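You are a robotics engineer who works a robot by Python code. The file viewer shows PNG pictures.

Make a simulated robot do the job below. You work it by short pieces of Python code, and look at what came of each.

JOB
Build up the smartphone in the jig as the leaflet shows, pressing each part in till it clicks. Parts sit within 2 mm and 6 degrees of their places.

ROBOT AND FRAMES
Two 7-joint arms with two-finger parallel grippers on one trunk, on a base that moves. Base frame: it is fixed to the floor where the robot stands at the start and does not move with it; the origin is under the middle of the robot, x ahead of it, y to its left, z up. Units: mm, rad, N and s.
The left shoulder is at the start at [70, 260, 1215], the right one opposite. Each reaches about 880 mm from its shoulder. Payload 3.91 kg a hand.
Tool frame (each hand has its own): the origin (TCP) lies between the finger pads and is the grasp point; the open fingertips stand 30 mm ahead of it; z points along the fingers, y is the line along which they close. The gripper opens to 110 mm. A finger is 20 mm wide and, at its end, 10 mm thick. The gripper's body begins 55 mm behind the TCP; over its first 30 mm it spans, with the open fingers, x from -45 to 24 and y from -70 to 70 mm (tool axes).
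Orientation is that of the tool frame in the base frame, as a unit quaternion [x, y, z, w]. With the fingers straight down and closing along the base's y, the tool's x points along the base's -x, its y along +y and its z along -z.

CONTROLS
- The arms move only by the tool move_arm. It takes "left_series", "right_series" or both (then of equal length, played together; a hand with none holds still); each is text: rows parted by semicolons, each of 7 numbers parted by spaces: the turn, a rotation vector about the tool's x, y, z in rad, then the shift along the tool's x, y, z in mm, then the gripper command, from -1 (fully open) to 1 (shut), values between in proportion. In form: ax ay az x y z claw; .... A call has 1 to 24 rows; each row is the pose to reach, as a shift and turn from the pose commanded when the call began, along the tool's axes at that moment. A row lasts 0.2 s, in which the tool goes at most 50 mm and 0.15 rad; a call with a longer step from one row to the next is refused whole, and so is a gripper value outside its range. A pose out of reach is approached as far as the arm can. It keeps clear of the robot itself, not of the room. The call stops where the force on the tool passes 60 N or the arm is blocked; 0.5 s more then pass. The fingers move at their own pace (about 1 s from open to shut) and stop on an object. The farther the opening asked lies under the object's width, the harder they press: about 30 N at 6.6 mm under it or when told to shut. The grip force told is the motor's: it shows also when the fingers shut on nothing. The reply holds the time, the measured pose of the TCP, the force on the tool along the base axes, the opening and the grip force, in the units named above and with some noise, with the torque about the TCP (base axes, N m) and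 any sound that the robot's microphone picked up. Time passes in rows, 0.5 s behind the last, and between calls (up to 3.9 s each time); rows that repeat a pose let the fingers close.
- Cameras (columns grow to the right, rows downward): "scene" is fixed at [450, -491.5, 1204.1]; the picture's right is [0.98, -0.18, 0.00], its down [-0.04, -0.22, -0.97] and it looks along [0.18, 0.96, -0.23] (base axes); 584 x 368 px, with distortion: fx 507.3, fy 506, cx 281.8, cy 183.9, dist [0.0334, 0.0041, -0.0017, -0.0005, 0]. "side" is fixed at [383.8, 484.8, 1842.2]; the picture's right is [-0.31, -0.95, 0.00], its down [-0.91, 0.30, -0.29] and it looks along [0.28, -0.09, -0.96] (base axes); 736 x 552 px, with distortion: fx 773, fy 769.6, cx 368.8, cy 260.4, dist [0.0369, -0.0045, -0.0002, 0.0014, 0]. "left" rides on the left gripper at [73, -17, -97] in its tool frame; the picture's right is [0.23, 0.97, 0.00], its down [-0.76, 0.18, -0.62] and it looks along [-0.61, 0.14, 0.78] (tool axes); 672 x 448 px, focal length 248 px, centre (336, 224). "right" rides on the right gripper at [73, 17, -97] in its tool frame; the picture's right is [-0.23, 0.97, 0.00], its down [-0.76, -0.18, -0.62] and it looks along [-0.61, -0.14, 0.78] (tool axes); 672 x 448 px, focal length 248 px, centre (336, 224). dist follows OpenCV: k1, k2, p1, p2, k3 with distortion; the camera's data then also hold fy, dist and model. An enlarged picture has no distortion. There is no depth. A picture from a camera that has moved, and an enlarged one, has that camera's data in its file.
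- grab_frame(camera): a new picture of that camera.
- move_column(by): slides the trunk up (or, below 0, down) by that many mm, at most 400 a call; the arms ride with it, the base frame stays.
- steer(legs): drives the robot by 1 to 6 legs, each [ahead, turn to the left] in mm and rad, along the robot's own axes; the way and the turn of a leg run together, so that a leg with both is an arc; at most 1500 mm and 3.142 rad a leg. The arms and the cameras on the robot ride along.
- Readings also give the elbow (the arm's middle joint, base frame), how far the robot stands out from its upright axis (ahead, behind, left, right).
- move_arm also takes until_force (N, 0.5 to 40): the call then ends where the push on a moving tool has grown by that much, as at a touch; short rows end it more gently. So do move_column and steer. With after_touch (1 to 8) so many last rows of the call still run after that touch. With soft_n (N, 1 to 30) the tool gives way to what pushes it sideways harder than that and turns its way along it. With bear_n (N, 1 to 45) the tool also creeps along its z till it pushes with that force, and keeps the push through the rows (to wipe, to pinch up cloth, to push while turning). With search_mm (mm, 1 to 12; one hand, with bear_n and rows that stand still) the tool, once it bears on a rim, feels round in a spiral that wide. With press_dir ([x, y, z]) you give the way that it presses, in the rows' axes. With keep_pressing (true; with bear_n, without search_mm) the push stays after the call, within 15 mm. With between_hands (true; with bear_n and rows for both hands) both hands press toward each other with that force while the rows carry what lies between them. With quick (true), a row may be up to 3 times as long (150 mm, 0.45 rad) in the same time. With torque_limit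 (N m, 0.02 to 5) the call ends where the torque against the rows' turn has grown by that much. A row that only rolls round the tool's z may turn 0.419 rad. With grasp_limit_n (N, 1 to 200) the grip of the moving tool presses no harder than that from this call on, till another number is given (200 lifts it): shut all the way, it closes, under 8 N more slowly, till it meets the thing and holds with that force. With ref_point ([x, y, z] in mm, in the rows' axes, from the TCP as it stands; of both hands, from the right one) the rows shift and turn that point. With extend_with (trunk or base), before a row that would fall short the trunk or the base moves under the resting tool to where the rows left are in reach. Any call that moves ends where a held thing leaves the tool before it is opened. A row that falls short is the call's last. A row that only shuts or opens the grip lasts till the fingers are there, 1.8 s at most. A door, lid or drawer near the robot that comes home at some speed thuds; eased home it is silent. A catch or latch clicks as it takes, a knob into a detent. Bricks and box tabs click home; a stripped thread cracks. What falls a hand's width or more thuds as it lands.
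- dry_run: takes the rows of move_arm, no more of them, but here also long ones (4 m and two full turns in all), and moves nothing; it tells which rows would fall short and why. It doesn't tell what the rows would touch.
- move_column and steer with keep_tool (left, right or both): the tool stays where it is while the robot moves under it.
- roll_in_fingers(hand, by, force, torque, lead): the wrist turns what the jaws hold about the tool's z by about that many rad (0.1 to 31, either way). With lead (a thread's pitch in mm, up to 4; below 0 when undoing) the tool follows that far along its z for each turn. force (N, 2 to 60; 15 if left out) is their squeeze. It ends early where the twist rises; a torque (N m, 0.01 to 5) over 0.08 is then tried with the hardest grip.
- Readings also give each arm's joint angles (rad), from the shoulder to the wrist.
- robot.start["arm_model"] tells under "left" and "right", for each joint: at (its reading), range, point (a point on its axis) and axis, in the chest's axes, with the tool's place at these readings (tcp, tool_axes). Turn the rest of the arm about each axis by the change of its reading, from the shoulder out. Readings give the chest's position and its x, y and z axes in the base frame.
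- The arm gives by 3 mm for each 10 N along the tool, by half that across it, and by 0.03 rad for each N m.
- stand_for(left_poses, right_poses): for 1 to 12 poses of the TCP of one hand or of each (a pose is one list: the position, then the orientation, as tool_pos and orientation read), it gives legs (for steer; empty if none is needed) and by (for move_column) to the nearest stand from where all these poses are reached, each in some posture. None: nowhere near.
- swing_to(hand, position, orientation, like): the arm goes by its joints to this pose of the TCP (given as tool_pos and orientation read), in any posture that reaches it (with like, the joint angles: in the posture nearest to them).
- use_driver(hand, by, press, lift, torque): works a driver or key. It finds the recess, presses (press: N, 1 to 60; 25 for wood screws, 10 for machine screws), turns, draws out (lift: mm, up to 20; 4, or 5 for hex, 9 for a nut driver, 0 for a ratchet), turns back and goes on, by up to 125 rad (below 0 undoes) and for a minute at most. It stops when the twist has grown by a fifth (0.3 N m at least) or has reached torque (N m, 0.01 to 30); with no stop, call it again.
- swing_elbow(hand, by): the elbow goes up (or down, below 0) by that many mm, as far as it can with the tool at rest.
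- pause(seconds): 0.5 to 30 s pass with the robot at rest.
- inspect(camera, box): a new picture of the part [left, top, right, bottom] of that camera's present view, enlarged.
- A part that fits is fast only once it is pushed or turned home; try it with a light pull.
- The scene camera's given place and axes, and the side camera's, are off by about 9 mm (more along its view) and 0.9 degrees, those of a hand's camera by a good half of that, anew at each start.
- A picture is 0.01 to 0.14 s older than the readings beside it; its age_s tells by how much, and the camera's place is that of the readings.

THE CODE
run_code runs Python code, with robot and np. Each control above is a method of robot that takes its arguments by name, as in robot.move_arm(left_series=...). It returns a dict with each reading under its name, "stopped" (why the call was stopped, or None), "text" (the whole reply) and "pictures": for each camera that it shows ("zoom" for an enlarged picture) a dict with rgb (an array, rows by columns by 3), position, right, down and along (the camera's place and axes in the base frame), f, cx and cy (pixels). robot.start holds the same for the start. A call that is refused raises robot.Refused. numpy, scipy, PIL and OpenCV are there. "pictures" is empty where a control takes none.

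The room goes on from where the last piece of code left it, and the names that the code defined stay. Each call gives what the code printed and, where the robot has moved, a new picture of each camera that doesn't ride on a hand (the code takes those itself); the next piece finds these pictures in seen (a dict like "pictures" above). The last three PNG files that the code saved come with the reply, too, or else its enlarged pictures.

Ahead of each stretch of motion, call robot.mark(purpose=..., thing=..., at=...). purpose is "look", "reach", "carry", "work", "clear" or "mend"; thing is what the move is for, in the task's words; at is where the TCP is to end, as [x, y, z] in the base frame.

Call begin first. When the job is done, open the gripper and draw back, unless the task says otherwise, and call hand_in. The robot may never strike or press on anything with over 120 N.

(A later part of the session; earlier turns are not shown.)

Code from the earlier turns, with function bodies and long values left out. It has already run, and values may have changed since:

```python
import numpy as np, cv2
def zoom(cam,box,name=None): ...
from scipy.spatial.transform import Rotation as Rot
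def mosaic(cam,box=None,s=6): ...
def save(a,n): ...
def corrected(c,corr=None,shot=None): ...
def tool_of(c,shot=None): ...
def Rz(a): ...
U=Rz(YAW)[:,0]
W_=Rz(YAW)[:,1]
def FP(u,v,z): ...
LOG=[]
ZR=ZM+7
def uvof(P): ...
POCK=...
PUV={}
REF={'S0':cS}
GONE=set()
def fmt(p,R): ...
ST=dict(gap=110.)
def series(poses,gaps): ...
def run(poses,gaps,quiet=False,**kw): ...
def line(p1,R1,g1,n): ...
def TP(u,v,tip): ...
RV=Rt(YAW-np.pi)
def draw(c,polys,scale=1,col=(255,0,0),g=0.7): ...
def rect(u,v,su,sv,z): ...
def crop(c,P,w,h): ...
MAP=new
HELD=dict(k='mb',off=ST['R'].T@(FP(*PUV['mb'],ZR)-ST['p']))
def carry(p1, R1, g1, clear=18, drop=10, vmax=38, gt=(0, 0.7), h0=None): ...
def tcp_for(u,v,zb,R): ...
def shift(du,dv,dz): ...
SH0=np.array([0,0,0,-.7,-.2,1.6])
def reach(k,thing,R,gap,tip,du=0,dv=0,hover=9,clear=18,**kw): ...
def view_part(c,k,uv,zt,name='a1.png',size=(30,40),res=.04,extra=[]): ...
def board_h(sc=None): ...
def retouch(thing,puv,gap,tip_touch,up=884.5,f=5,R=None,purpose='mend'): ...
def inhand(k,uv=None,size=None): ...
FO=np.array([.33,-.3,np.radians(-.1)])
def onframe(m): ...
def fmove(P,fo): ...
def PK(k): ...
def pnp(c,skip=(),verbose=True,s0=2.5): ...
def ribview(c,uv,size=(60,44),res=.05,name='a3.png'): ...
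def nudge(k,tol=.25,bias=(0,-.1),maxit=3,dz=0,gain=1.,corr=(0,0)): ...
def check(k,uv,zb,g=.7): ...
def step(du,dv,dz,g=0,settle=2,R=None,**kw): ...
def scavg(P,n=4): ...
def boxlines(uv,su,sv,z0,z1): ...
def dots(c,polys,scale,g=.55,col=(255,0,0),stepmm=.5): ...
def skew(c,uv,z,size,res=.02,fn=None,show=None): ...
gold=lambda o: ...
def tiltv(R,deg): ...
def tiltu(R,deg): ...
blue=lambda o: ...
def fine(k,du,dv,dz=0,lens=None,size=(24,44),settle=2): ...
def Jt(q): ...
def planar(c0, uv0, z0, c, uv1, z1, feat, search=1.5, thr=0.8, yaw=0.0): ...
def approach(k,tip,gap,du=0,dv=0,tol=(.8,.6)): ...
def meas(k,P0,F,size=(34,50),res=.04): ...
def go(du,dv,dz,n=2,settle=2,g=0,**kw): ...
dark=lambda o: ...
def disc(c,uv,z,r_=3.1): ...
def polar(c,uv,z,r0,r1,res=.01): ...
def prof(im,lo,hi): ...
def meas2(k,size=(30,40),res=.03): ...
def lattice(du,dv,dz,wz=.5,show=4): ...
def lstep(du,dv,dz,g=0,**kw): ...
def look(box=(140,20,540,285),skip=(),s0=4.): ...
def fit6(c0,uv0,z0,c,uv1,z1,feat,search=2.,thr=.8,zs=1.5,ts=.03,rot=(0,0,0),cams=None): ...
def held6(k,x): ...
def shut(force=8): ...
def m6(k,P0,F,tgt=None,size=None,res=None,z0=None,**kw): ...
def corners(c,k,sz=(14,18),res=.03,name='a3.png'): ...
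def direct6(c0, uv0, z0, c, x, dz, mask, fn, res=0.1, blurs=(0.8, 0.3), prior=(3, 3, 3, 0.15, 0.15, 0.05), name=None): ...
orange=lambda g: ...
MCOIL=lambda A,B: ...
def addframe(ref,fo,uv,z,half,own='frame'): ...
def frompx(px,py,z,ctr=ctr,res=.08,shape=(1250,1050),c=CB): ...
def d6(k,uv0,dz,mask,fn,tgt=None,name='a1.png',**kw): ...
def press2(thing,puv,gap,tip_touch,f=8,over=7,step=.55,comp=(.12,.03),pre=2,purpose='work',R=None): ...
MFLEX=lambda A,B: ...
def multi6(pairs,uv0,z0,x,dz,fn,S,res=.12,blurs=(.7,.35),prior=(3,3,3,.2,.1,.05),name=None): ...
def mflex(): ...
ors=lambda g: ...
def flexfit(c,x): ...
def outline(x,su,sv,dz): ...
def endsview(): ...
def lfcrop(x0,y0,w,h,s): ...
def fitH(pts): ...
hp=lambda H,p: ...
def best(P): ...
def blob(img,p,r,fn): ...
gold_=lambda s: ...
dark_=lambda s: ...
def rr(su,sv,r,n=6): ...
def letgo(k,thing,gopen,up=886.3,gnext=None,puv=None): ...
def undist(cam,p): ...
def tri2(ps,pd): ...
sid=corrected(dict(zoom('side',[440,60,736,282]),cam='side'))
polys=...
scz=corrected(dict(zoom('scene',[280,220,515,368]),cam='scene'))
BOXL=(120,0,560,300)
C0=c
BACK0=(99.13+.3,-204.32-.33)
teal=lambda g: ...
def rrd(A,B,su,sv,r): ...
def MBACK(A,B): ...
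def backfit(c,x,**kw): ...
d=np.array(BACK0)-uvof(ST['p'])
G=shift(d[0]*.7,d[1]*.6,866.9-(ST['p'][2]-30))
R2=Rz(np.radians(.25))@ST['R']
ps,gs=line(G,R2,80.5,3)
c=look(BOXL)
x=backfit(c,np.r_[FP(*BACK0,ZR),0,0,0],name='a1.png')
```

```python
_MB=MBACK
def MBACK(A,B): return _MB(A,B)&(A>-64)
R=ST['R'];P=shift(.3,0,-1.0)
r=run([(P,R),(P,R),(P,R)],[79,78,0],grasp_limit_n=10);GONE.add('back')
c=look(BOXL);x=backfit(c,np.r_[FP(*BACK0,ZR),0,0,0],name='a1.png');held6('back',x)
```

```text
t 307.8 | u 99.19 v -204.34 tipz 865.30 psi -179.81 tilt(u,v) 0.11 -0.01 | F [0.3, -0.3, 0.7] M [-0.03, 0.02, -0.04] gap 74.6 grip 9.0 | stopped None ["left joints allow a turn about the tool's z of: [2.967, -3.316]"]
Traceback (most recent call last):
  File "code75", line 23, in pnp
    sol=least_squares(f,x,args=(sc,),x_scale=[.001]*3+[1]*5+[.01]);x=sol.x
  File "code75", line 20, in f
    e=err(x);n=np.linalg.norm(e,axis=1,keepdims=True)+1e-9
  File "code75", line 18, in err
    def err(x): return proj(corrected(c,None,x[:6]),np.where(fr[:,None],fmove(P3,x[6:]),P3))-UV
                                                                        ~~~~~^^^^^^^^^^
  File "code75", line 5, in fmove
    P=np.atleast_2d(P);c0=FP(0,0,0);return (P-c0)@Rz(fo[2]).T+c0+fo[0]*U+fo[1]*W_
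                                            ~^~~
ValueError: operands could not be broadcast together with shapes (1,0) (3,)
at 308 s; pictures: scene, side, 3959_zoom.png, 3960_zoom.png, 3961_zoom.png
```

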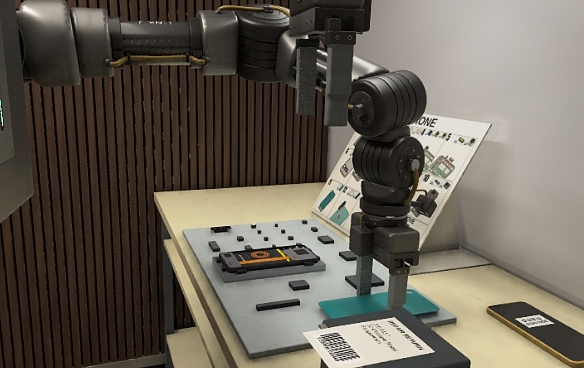

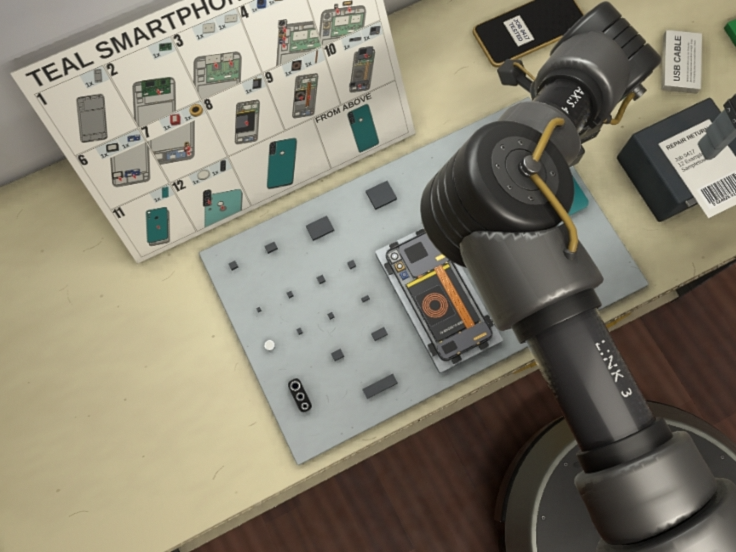

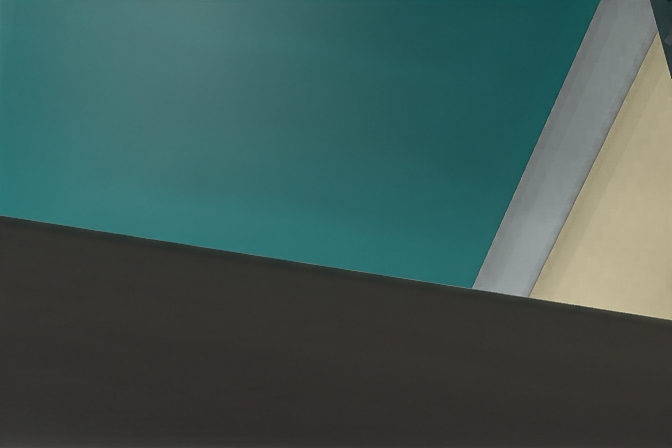

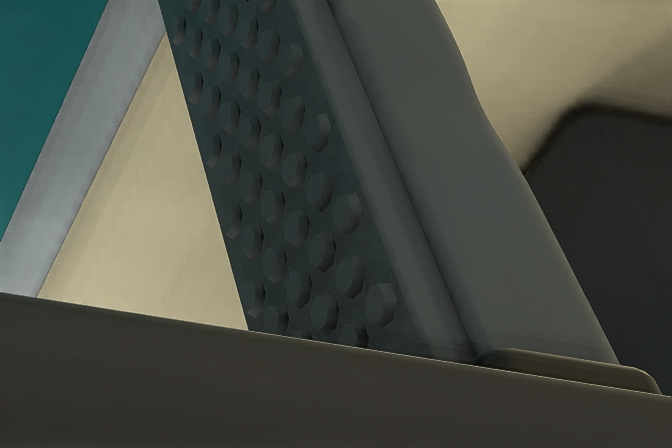

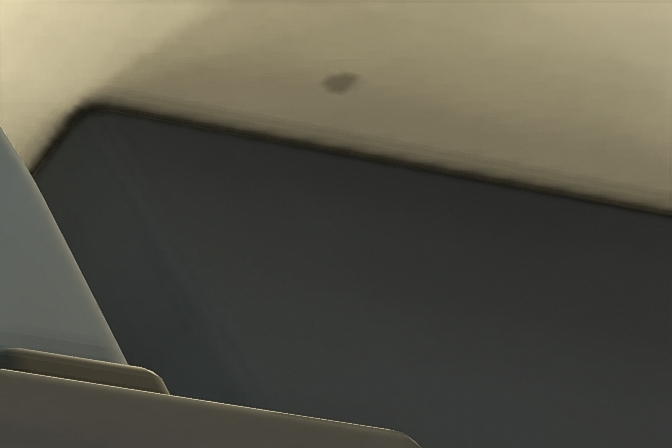

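```python
def rawlook(box=BOXL):
    m=mosaic('left',box);cc=corrected(m,None,SH0);ST['p'],ST['R']=tool_of(m,SH0);ST['c']=cc;print('  ',fmt(ST['p'],ST['R']));return cc
c=rawlook();x=backfit(c,np.r_[FP(*BACK0,ZR),0,0,0],name='a1.png');held6('back',x)
```

```text
u 97.63 v -205.14 tipz 865.49 psi -179.86 tilt(u,v) 0.11 -0.10
multi6 uv [  98.1  -205.23] zb 866.47 rot u,v,z [ 0.42  0.02 -0.04] resid [np.float64(0.05)]
held off [ 0.41  0.04 29.03]
at 308 s; pictures: a1.png
```

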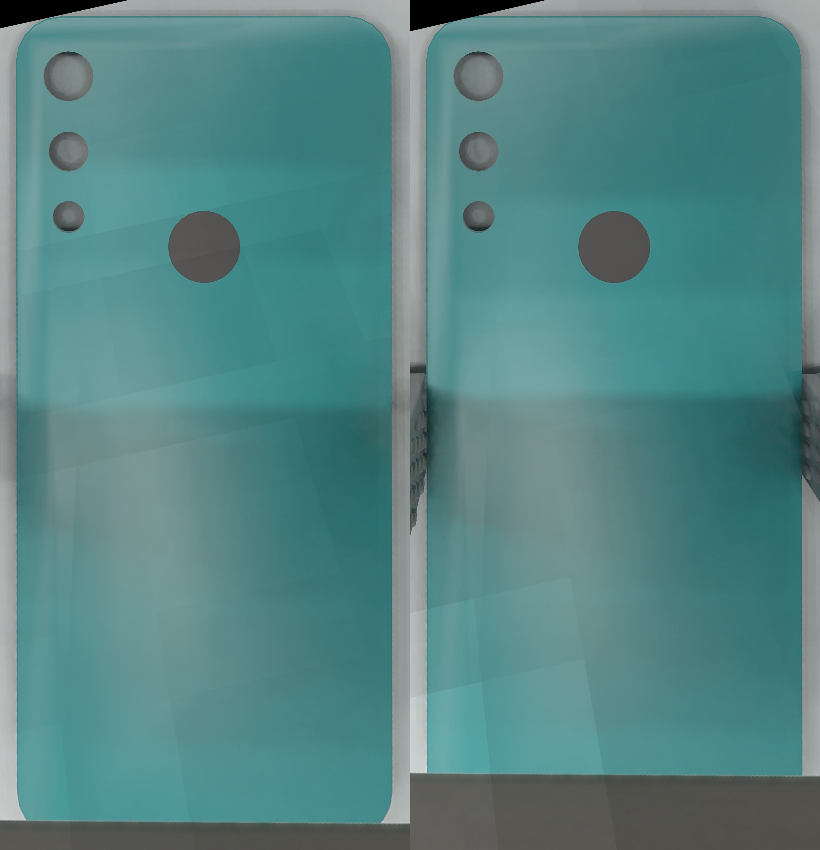

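```python
ST['p']=FP(99.2,-204.6,ZR+.2)-ST['R']@HELD['off']
POCK['back']=(-.62,-.15)
G=tcp_for(*PK('back'),887,RV)
robot.mark(purpose='carry',thing='back cover (step 11)',at=[float(x) for x in tcp_for(*PK('back'),884.2,RV)])
ps,gs=carry(G,RV,0,clear=18,drop=8,vmax=28);r=run(ps+[ps[-1]],gs+[0])
def mback():
    c=look(BOXL);Pb=ST['p']+ST['R']@HELD['off'];x=backfit(c,np.r_[Pb,Rot.from_matrix(ST['R']@HELD['Rp']).as_rotvec()]);ST['x']=x
    print('   by offset',uvof(Pb),'zb %.2f'%Pb[2],'target',PK('back'),'to go',PK('back')-uvof(x[:3]),'yaw to go %.2f'%np.degrees(FO[2]-x[5]),'off now',ST['R'].T@(x[:3]-ST['p']))
    save(ribview(c,PK((5,0)),(180,104),.13,None),'a3.png');return c
c=mback()
```

```text
t 311.9 | u -0.98 v -0.23 tipz 884.20 psi -179.81 tilt(u,v) 0.00 0.00 | F [-0.2, -0.2, -0.1] M [-0.01, -0.01, 0.02] gap 74.6 grip 7.9 | stopped None ["left joints allow a turn about the tool's z of: [2.793, -3.142]"]
pnp n 8 / 10 {'mat': 7, 'jig': 1} rms 0.70 shot [ 0.25 -0.63  0.55 -0.64 -0.24  0.95] FO [-0.05  0.22  0.03]
   u -0.52 v -0.39 tipz 884.85 psi -179.85 tilt(u,v) 0.08 -0.03
multi6 uv [-0.04 -0.41] zb 885.76 rot u,v,z [ 0.3   0.08 -0.04] resid [np.float64(0.19)]
   by offset [-0.07 -0.44] zb 885.83 target [-0.67  0.07] to go [-0.62  0.48] yaw to go 0.06 off now [ 0.44  0.   29.09]
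at 312 s; pictures: scene, side, a3.png
```

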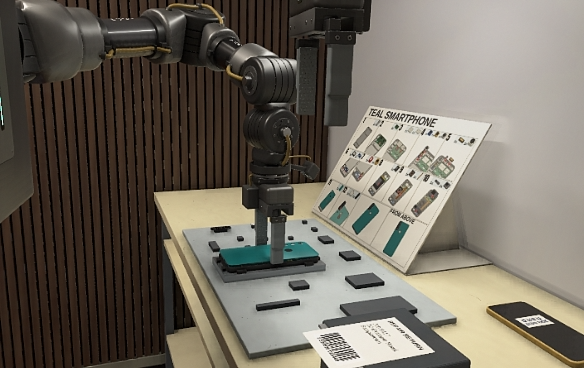

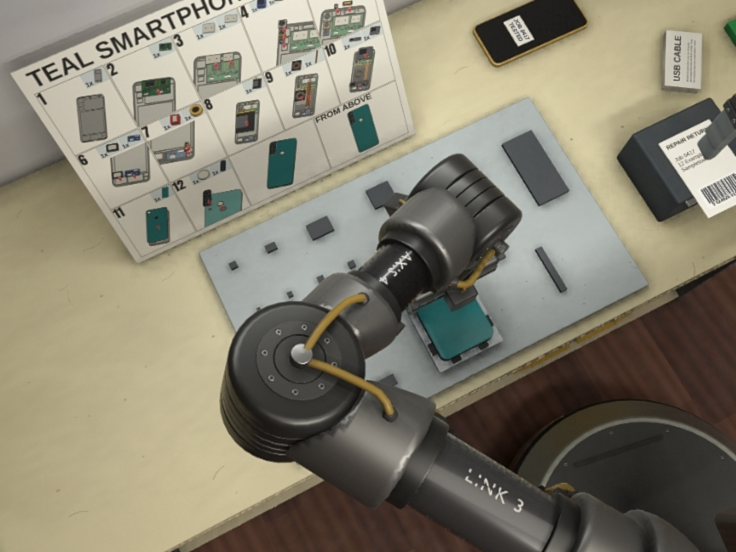

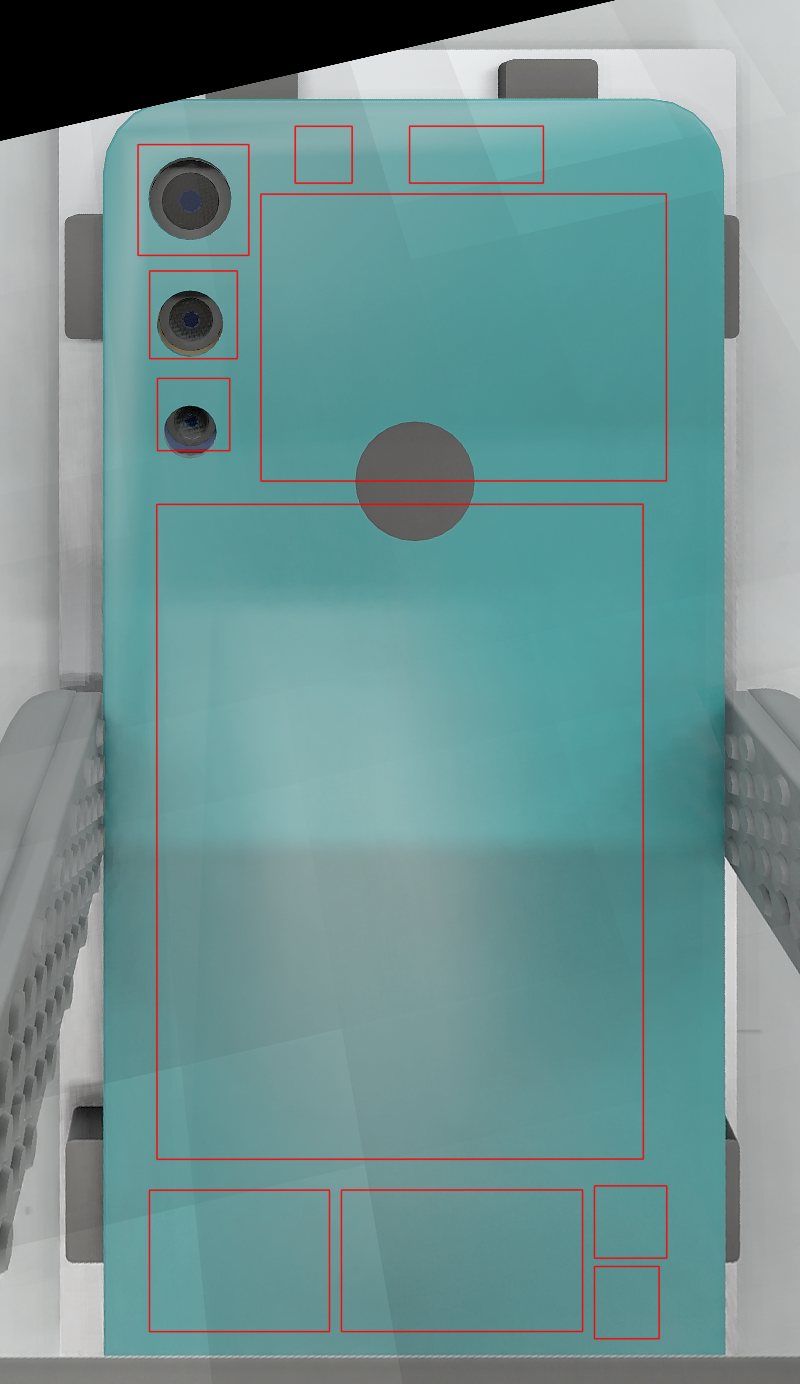

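```python
go(-.5,.4,-1.3);c=mback()
```

```text
t 312.8 | u -1.48 v -0.15 tipz 882.30 psi -179.81 tilt(u,v) -0.01 -0.11 | F [-0.7, -0.1, -0.2] M [0.02, 0.05, 0.0] gap 74.6 grip 8.1 | stopped None ["left joints allow a turn about the tool's z of: [2.793, -3.142]"]
   mean F [0.4, -0.24, -0.41]
pnp n 9 / 9 {'mat': 7, 'jig': 2} rms 0.84 shot [ 0.46 -0.7   0.35  0.55 -0.42  1.41] FO [-0.05  0.22  0.03]
   u -1.17 v 0.22 tipz 883.30 psi -179.85 tilt(u,v) 0.18 -0.06
multi6 uv [-0.65  0.16] zb 884.35 rot u,v,z [ 0.55  0.   -0.02] resid [np.float64(0.21)]
   by offset [-0.67  0.15] zb 884.28 target [-0.67  0.07] to go [-0.02 -0.09] yaw to go 0.05 off now [ 0.43  0.03 28.96]
at 313 s; pictures: scene, side, a3.png
```

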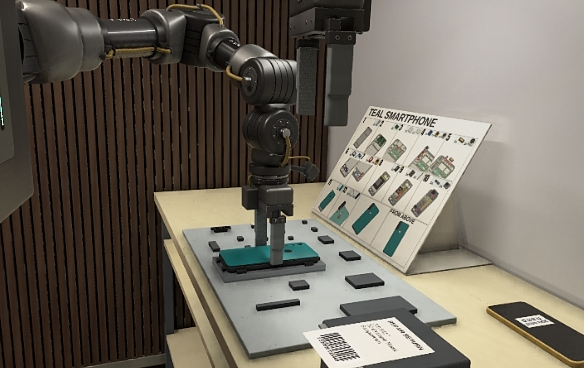

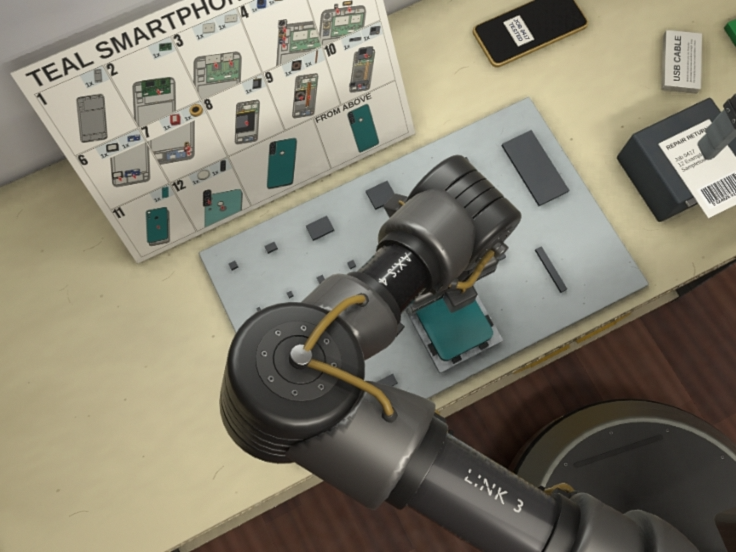

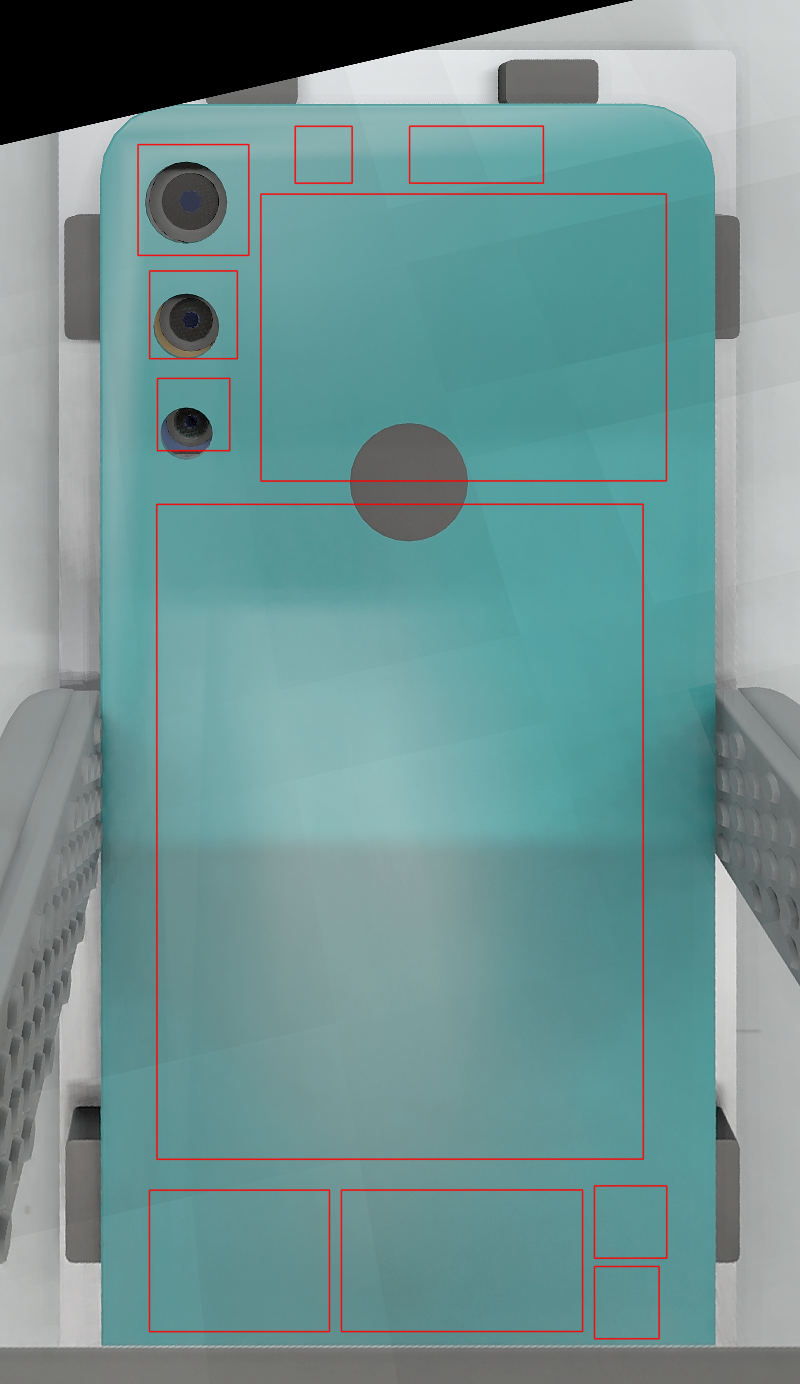

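```python
_look=look
c=letgo('back','back cover (step 11)',80.5,up=887.6)
c=look(BOXL);x=backfit(c,np.r_[FP(*PK('back'),883),0,0,0]);print(PK('back'))
P=FP(0,0,882);ims=[draw(crop(scavg(FP(u,-37,881),2),FP(u,-37,881),230,120),[rect(*PK('back'),163,74.8,x[2])],3) for u in(-65,65)]
save(np.hstack(ims),'a2.png')
```

```text
t 314.0 | u -1.94 v 2.05 tipz 886.40 psi -179.81 tilt(u,v) 0.11 -0.01 | F [0.4, -0.2, 0.4] M [-0.01, 0.01, 0.0] gap 80.5 grip 0.1 | stopped None ["left joints allow a turn about the tool's z of: [2.793, -3.142]"]
pnp n 8 / 9 {'mat': 7, 'top_in': 1} rms 0.50 shot [ 1.13 -1.22 -1.4  -0.22 -1.06 -0.12] FO [-0.05  0.22  0.03]
   u -0.39 v 0.55 tipz 887.18 psi -179.83 tilt(u,v) 0.10 -0.10
pnp n 10 / 12 {'mat': 9, 'top_in': 1} rms 0.52 shot [ 1.54 -1.51 -1.54 -0.29 -1.17 -0.07] FO [-0.05  0.22  0.03]
   u -0.45 v 0.50 tipz 887.20 psi -179.84 tilt(u,v) 0.12 -0.08
multi6 uv [-0.4   0.21] zb 882.52 rot u,v,z [ 0.18  0.07 -0.04] resid [np.float64(0.14)]
[-0.67  0.07]
at 314 s; pictures: scene, side, a2.png
```

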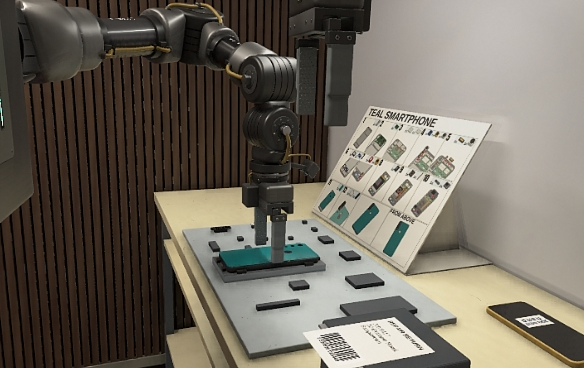

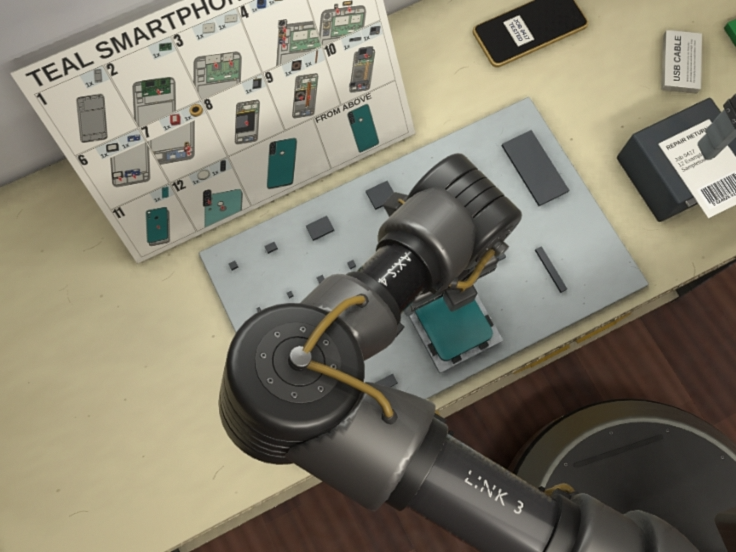

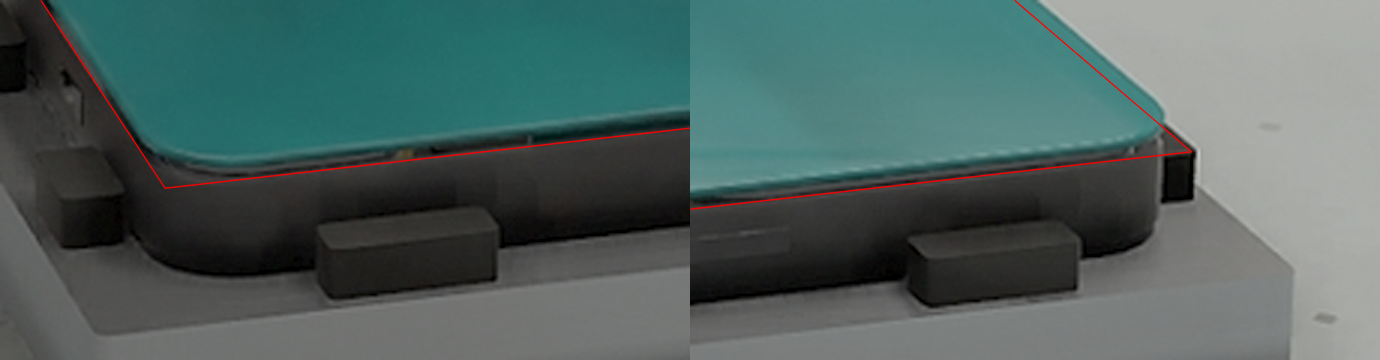

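```python
c=press2('back cover (step 11)',(-.6,.1),24,885.2,f=12,over=9.5)
ims=[draw(crop(scavg(FP(u,-37,881),2),FP(u,-37,881),230,120),[],3) for u in(-65,65)]
save(np.hstack(ims),'a2.png')
c=look(BOXL);CK=c;save(view_part(c,'back',PK((45,0)),882.6,None,(84,96),.08),'a1.png')
```

```text
t 315.4 | u -0.79 v 0.35 tipz 887.00 psi -180.27 tilt(u,v) -0.12 -0.10 | F [-0.5, 0.2, 0.6] M [-0.05, 0.04, 0.01] gap 24.1 grip 0.0 | stopped None ["left joints allow a turn about the tool's z of: [2.793, -3.142]"]
t 318.9 | u -0.38 v 0.99 tipz 882.70 psi -180.27 tilt(u,v) -0.24 -0.10 | F [-1.1, -1.3, 3.1] M [0.01, 0.07, 0.01] gap 24.1 grip 0.0 | stopped stopped in row 15 (left hand): the force on the tool changed by as much as was asked; the commanded pose now lies on the row's line, as far along as the tool got ["left joints allow a turn about the tool's z of: [2.793, -3.142]", 'heard: snap', "stopped in row 15 (left hand): the force on the tool changed by as much as was asked; the commanded pose now lies on the row's line, as far along as the tool got"]
HEARD ['heard: snap'] 18 rows
pnp n 10 / 10 {'mat': 8, 'jig': 1, 'top_in': 1} rms 0.65 shot [ 0.21 -0.6  -0.11 -0.1  -0.65  1.64] FO [-0.05  0.22  0.03]
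   u -0.58 v -0.66 tipz 884.21 psi -180.26 tilt(u,v) 0.04 -0.07
pnp n 11 / 12 {'mat': 9, 'jig': 1, 'top_in': 1} rms 0.81 shot [ 0.41 -0.74 -0.25 -0.11 -0.67  1.7 ] FO [-0.05  0.22  0.03]
   u -0.58 v -0.66 tipz 884.25 psi -180.27 tilt(u,v) 0.05 -0.06
at 319 s; pictures: scene, side, a2.png, a1.png
```

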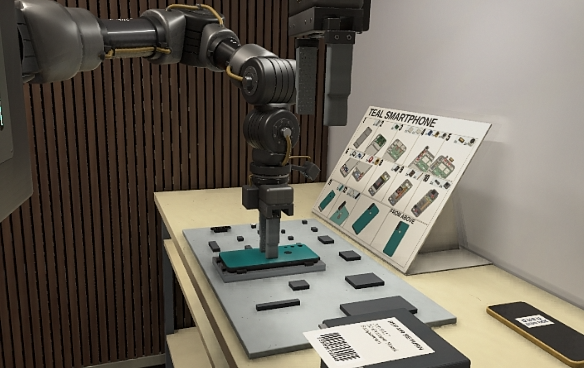

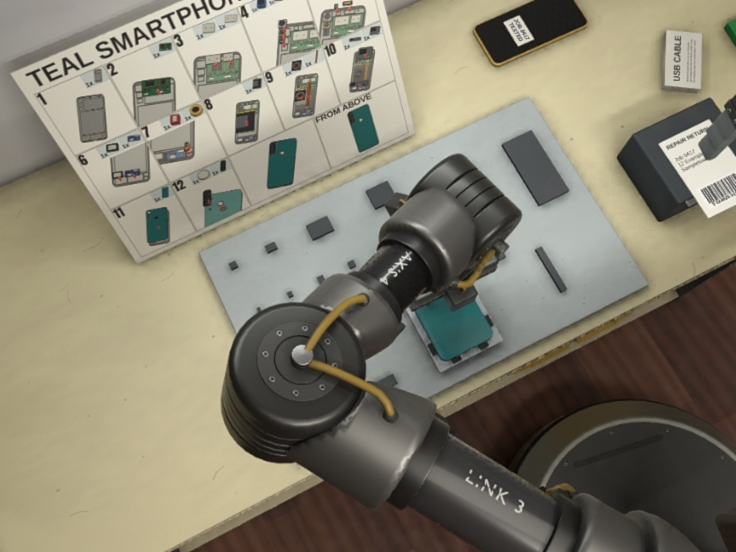

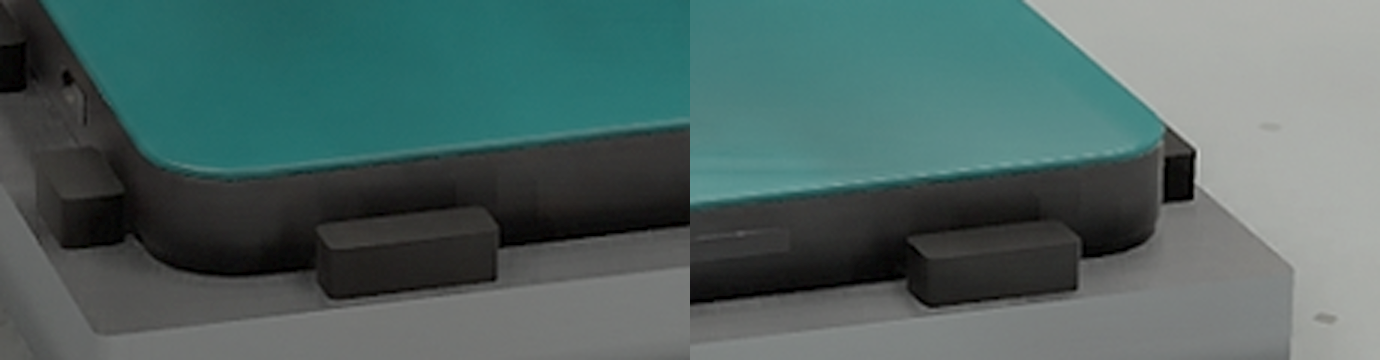

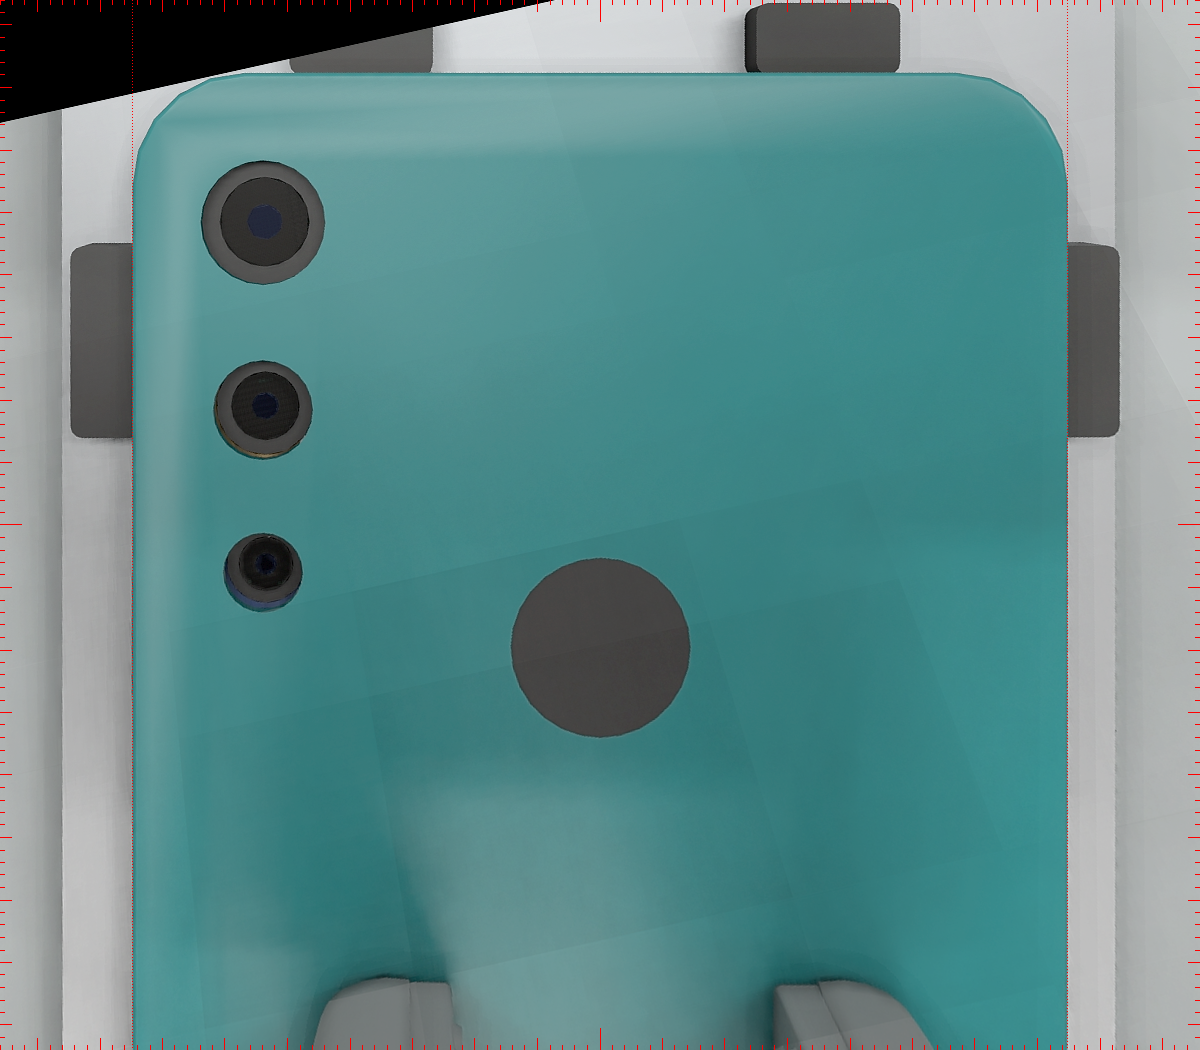

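```python
REF['RV3']=CK;FOK=FO.copy()
for m in MAP:
    if onframe(m): m['own']='hidden'
for uv,h in(((69.15,27.16),5.5),((54.15,27.16),4.5),((41.15,27.16),3.8),((35.15,.16),8)): addframe('RV3',FOK,uv,882.8,h,'back_in')
def unfo(uv,fo): 
    c0=FP(0,0,0);return uvof((FP(*uv,0)-c0-fo[0]*U-fo[1]*W_)@Rz(fo[2])+c0)
POCK['fp']=tuple(unfo((35.15,.16),FOK));POCK['lens']=tuple(unfo((56.05,27.16),FOK));print(POCK['fp'],POCK['lens'])
c=reach('fp','fingerprint sensor (step 12)',RV,22,867.3,hover=8,clear=16)
C0=c
save(view_part(c,'fp',PUV['fp'],ZR+1.4,None,(26,40),.035),'a1.png')
P=FP(*PUV['fp'],ZR);save(draw(crop(scavg(P),P,160,110),[rect(*PUV['fp'],12.6,12.6,ZR+1.4)],5),'a2.png')
```

```text
(np.float64(35.198396555592446), np.float64(-0.08065419853338696)) (np.float64(56.11058499650689), np.float64(26.909906644318358))
t 322.1 | u 39.30 v 222.81 tipz 873.70 psi -179.92 tilt(u,v) -0.01 -0.11 | F [0.2, -0.4, 0.0] M [0.0, -0.01, 0.03] gap 22.4 grip 0.0 | stopped None ["left joints allow a turn about the tool's z of: [2.094, -4.014]"]
pnp n 18 / 18 {'mat': 18} rms 0.55 shot [-0.27 -0.82 -0.63  0.27 -1.57  2.03] FO [-0.05  0.22  0.03]
   u 39.36 v 220.16 tipz 874.68 psi -179.83 tilt(u,v) 0.09 0.10
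   want u 39.05 v 220.96 tipz 867.30 psi -180.00 tilt(u,v) 0.00 0.00
at 322 s; pictures: scene, side, a1.png, a2.png
```

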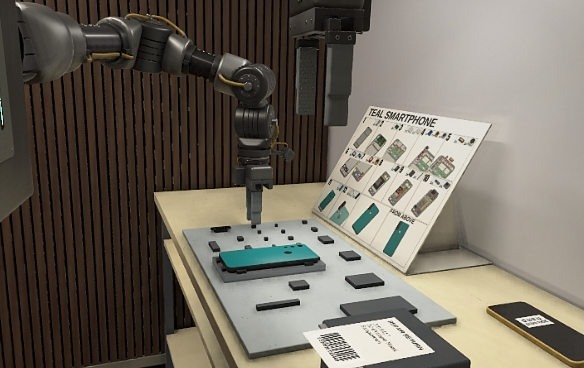

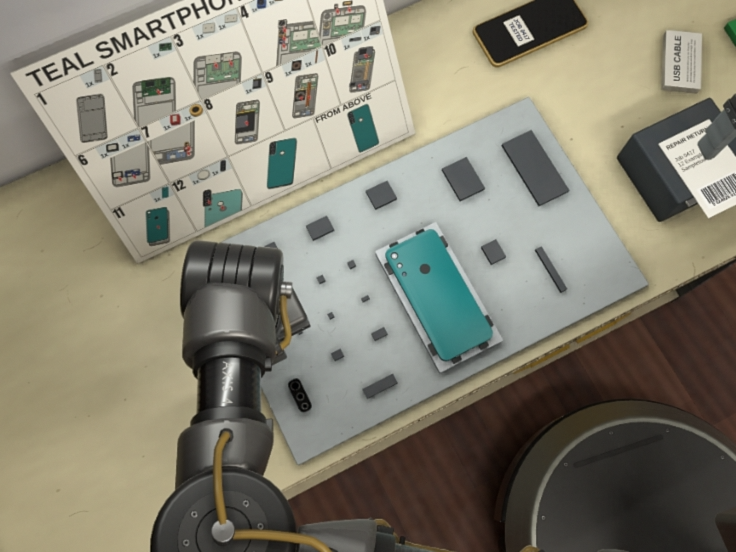

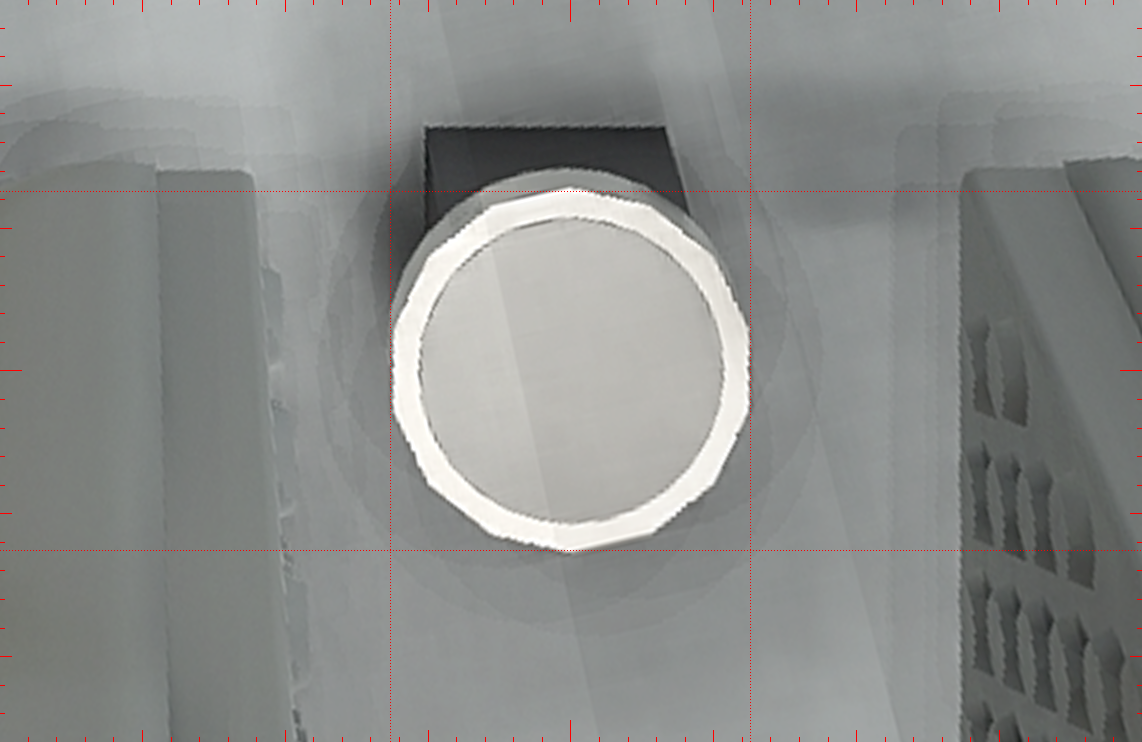

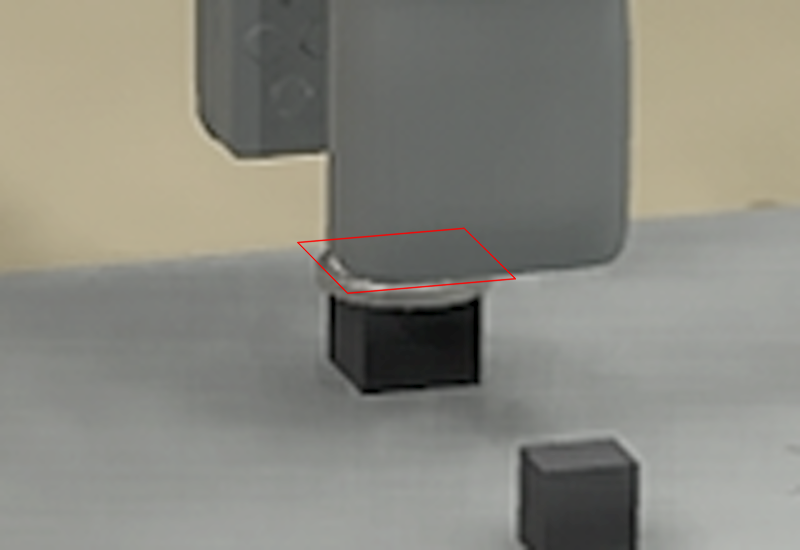

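```python
FP0=(39.07,220.92)
c=approach('fp',867.4,17.5,tol=(.4,.4))
lum=lambda g:np.log(g.mean(2)+20)
MFP=lambda A,B:(np.hypot(A,B)<5.9)&(np.hypot(A,B)>4.2)&(B<2.5)
def fpfit(c,x,**kw): return multi6([(CFP,c,MFP)],FP0,ZR,x,1.4,lum,(18,18),res=.04,blurs=(.3,.12),prior=(2,2,1.5,.15,.15,.02),name='a1.png',**kw)
CFP=C0;x=fpfit(c,np.r_[FP(*FP0,ZR),0,0,0]);print('off',ST['R'].T@(x[:3]-ST['p']))
```

```text
t 323.0 | u 39.27 v 223.92 tipz 865.80 psi -179.70 tilt(u,v) -0.01 -0.11 | F [-0.7, 0.6, 0.0] M [0.01, -0.03, 0.01] gap 17.3 grip 0.1 | stopped None ["left joints allow a turn about the tool's z of: [2.094, -4.014]"]
pnp n 20 / 20 {'mat': 20} rms 0.56 shot [ 0.23  0.44 -0.93  0.4  -0.79  0.38] FO [-0.05  0.22  0.03]
   u 38.61 v 221.56 tipz 867.92 psi -179.76 tilt(u,v) 0.12 0.02
   want [ 39.05 220.96] 867.4
multi6 uv [ 38.73 220.83] zb 866.85 rot u,v,z [ 0.14  0.23 -0.08] resid [np.float64(0.22)]
off [ 0.05  0.74 31.07]
at 323 s; pictures: scene, side, a1.png
```

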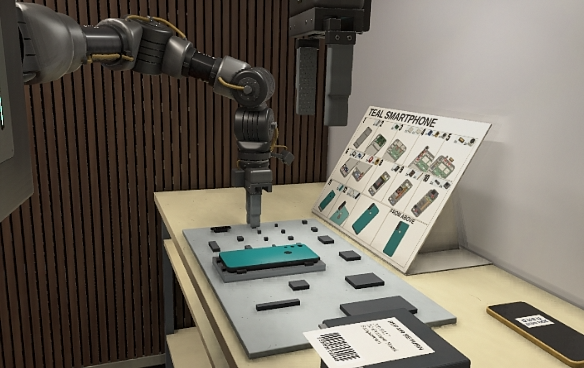

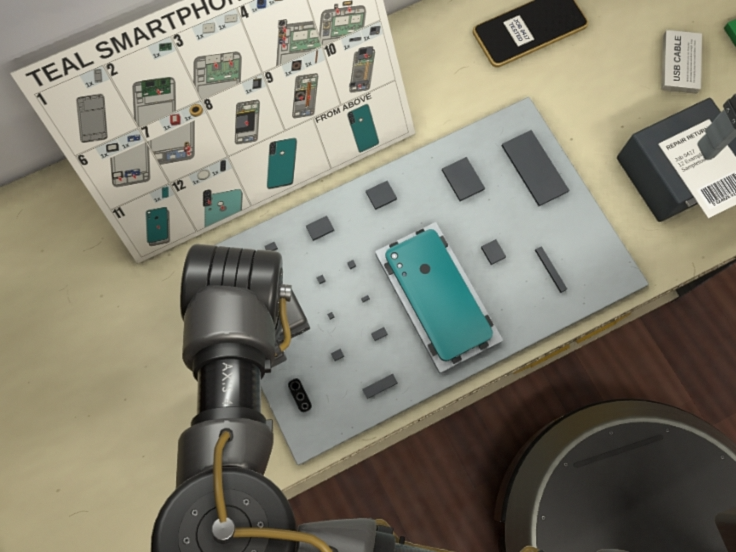

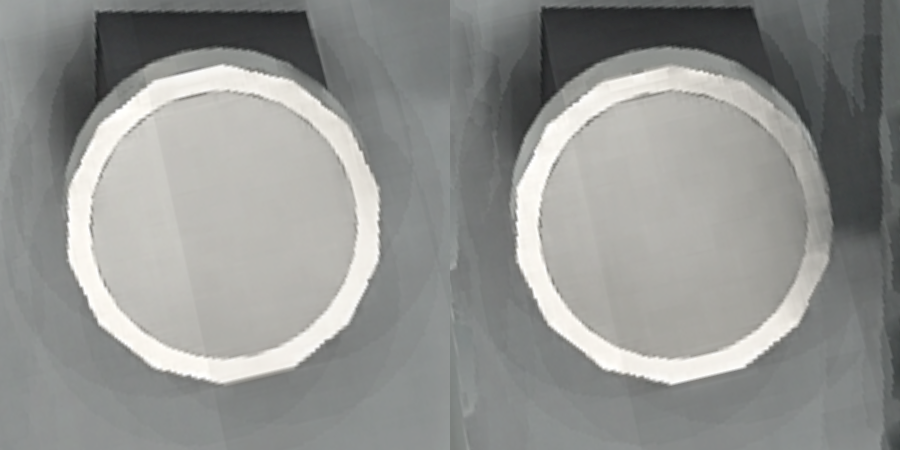

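```python
R=ST['R'];P=shift(.25,-.25,-.45)
r=run([(P,R),(P,R),(P,R)],[17.3,17.3,0],grasp_limit_n=6);GONE.add('fp')
c=look();x=fpfit(c,np.r_[FP(*FP0,ZR),0,0,0]);held6('fp',x)
save(view_part(c,'fp',FP0,ZR+1.4,None,(26,40),.035),'a3.png')
P=FP(*FP0,ZR);save(draw(crop(scavg(P),P,160,110),[rect(*FP0,12.6,12.6,ZR+1.4)],5),'a2.png')
```

```text
t 324.9 | u 39.57 v 223.88 tipz 865.40 psi -179.70 tilt(u,v) 0.10 -0.24 | F [0.0, 0.2, 0.4] M [0.01, 0.0, 0.0] gap 11.5 grip 6.8 | stopped None ["left joints allow a turn about the tool's z of: [2.094, -4.014]"]
pnp n 16 / 16 {'mat': 16} rms 0.57 shot [-0.02 -0.2  -0.99  0.28 -0.66  0.16] FO [-0.05  0.22  0.03]
   u 38.86 v 221.54 tipz 867.39 psi -179.76 tilt(u,v) 0.15 -0.05
multi6 uv [ 34.88 220.78] zb 861.92 rot u,v,z [17.55  7.18 -4.66] resid [np.float64(0.7)]
held off [-4.07  0.71 35.46]
at 325 s; pictures: scene, side, a1.png, a3.png, a2.png
```

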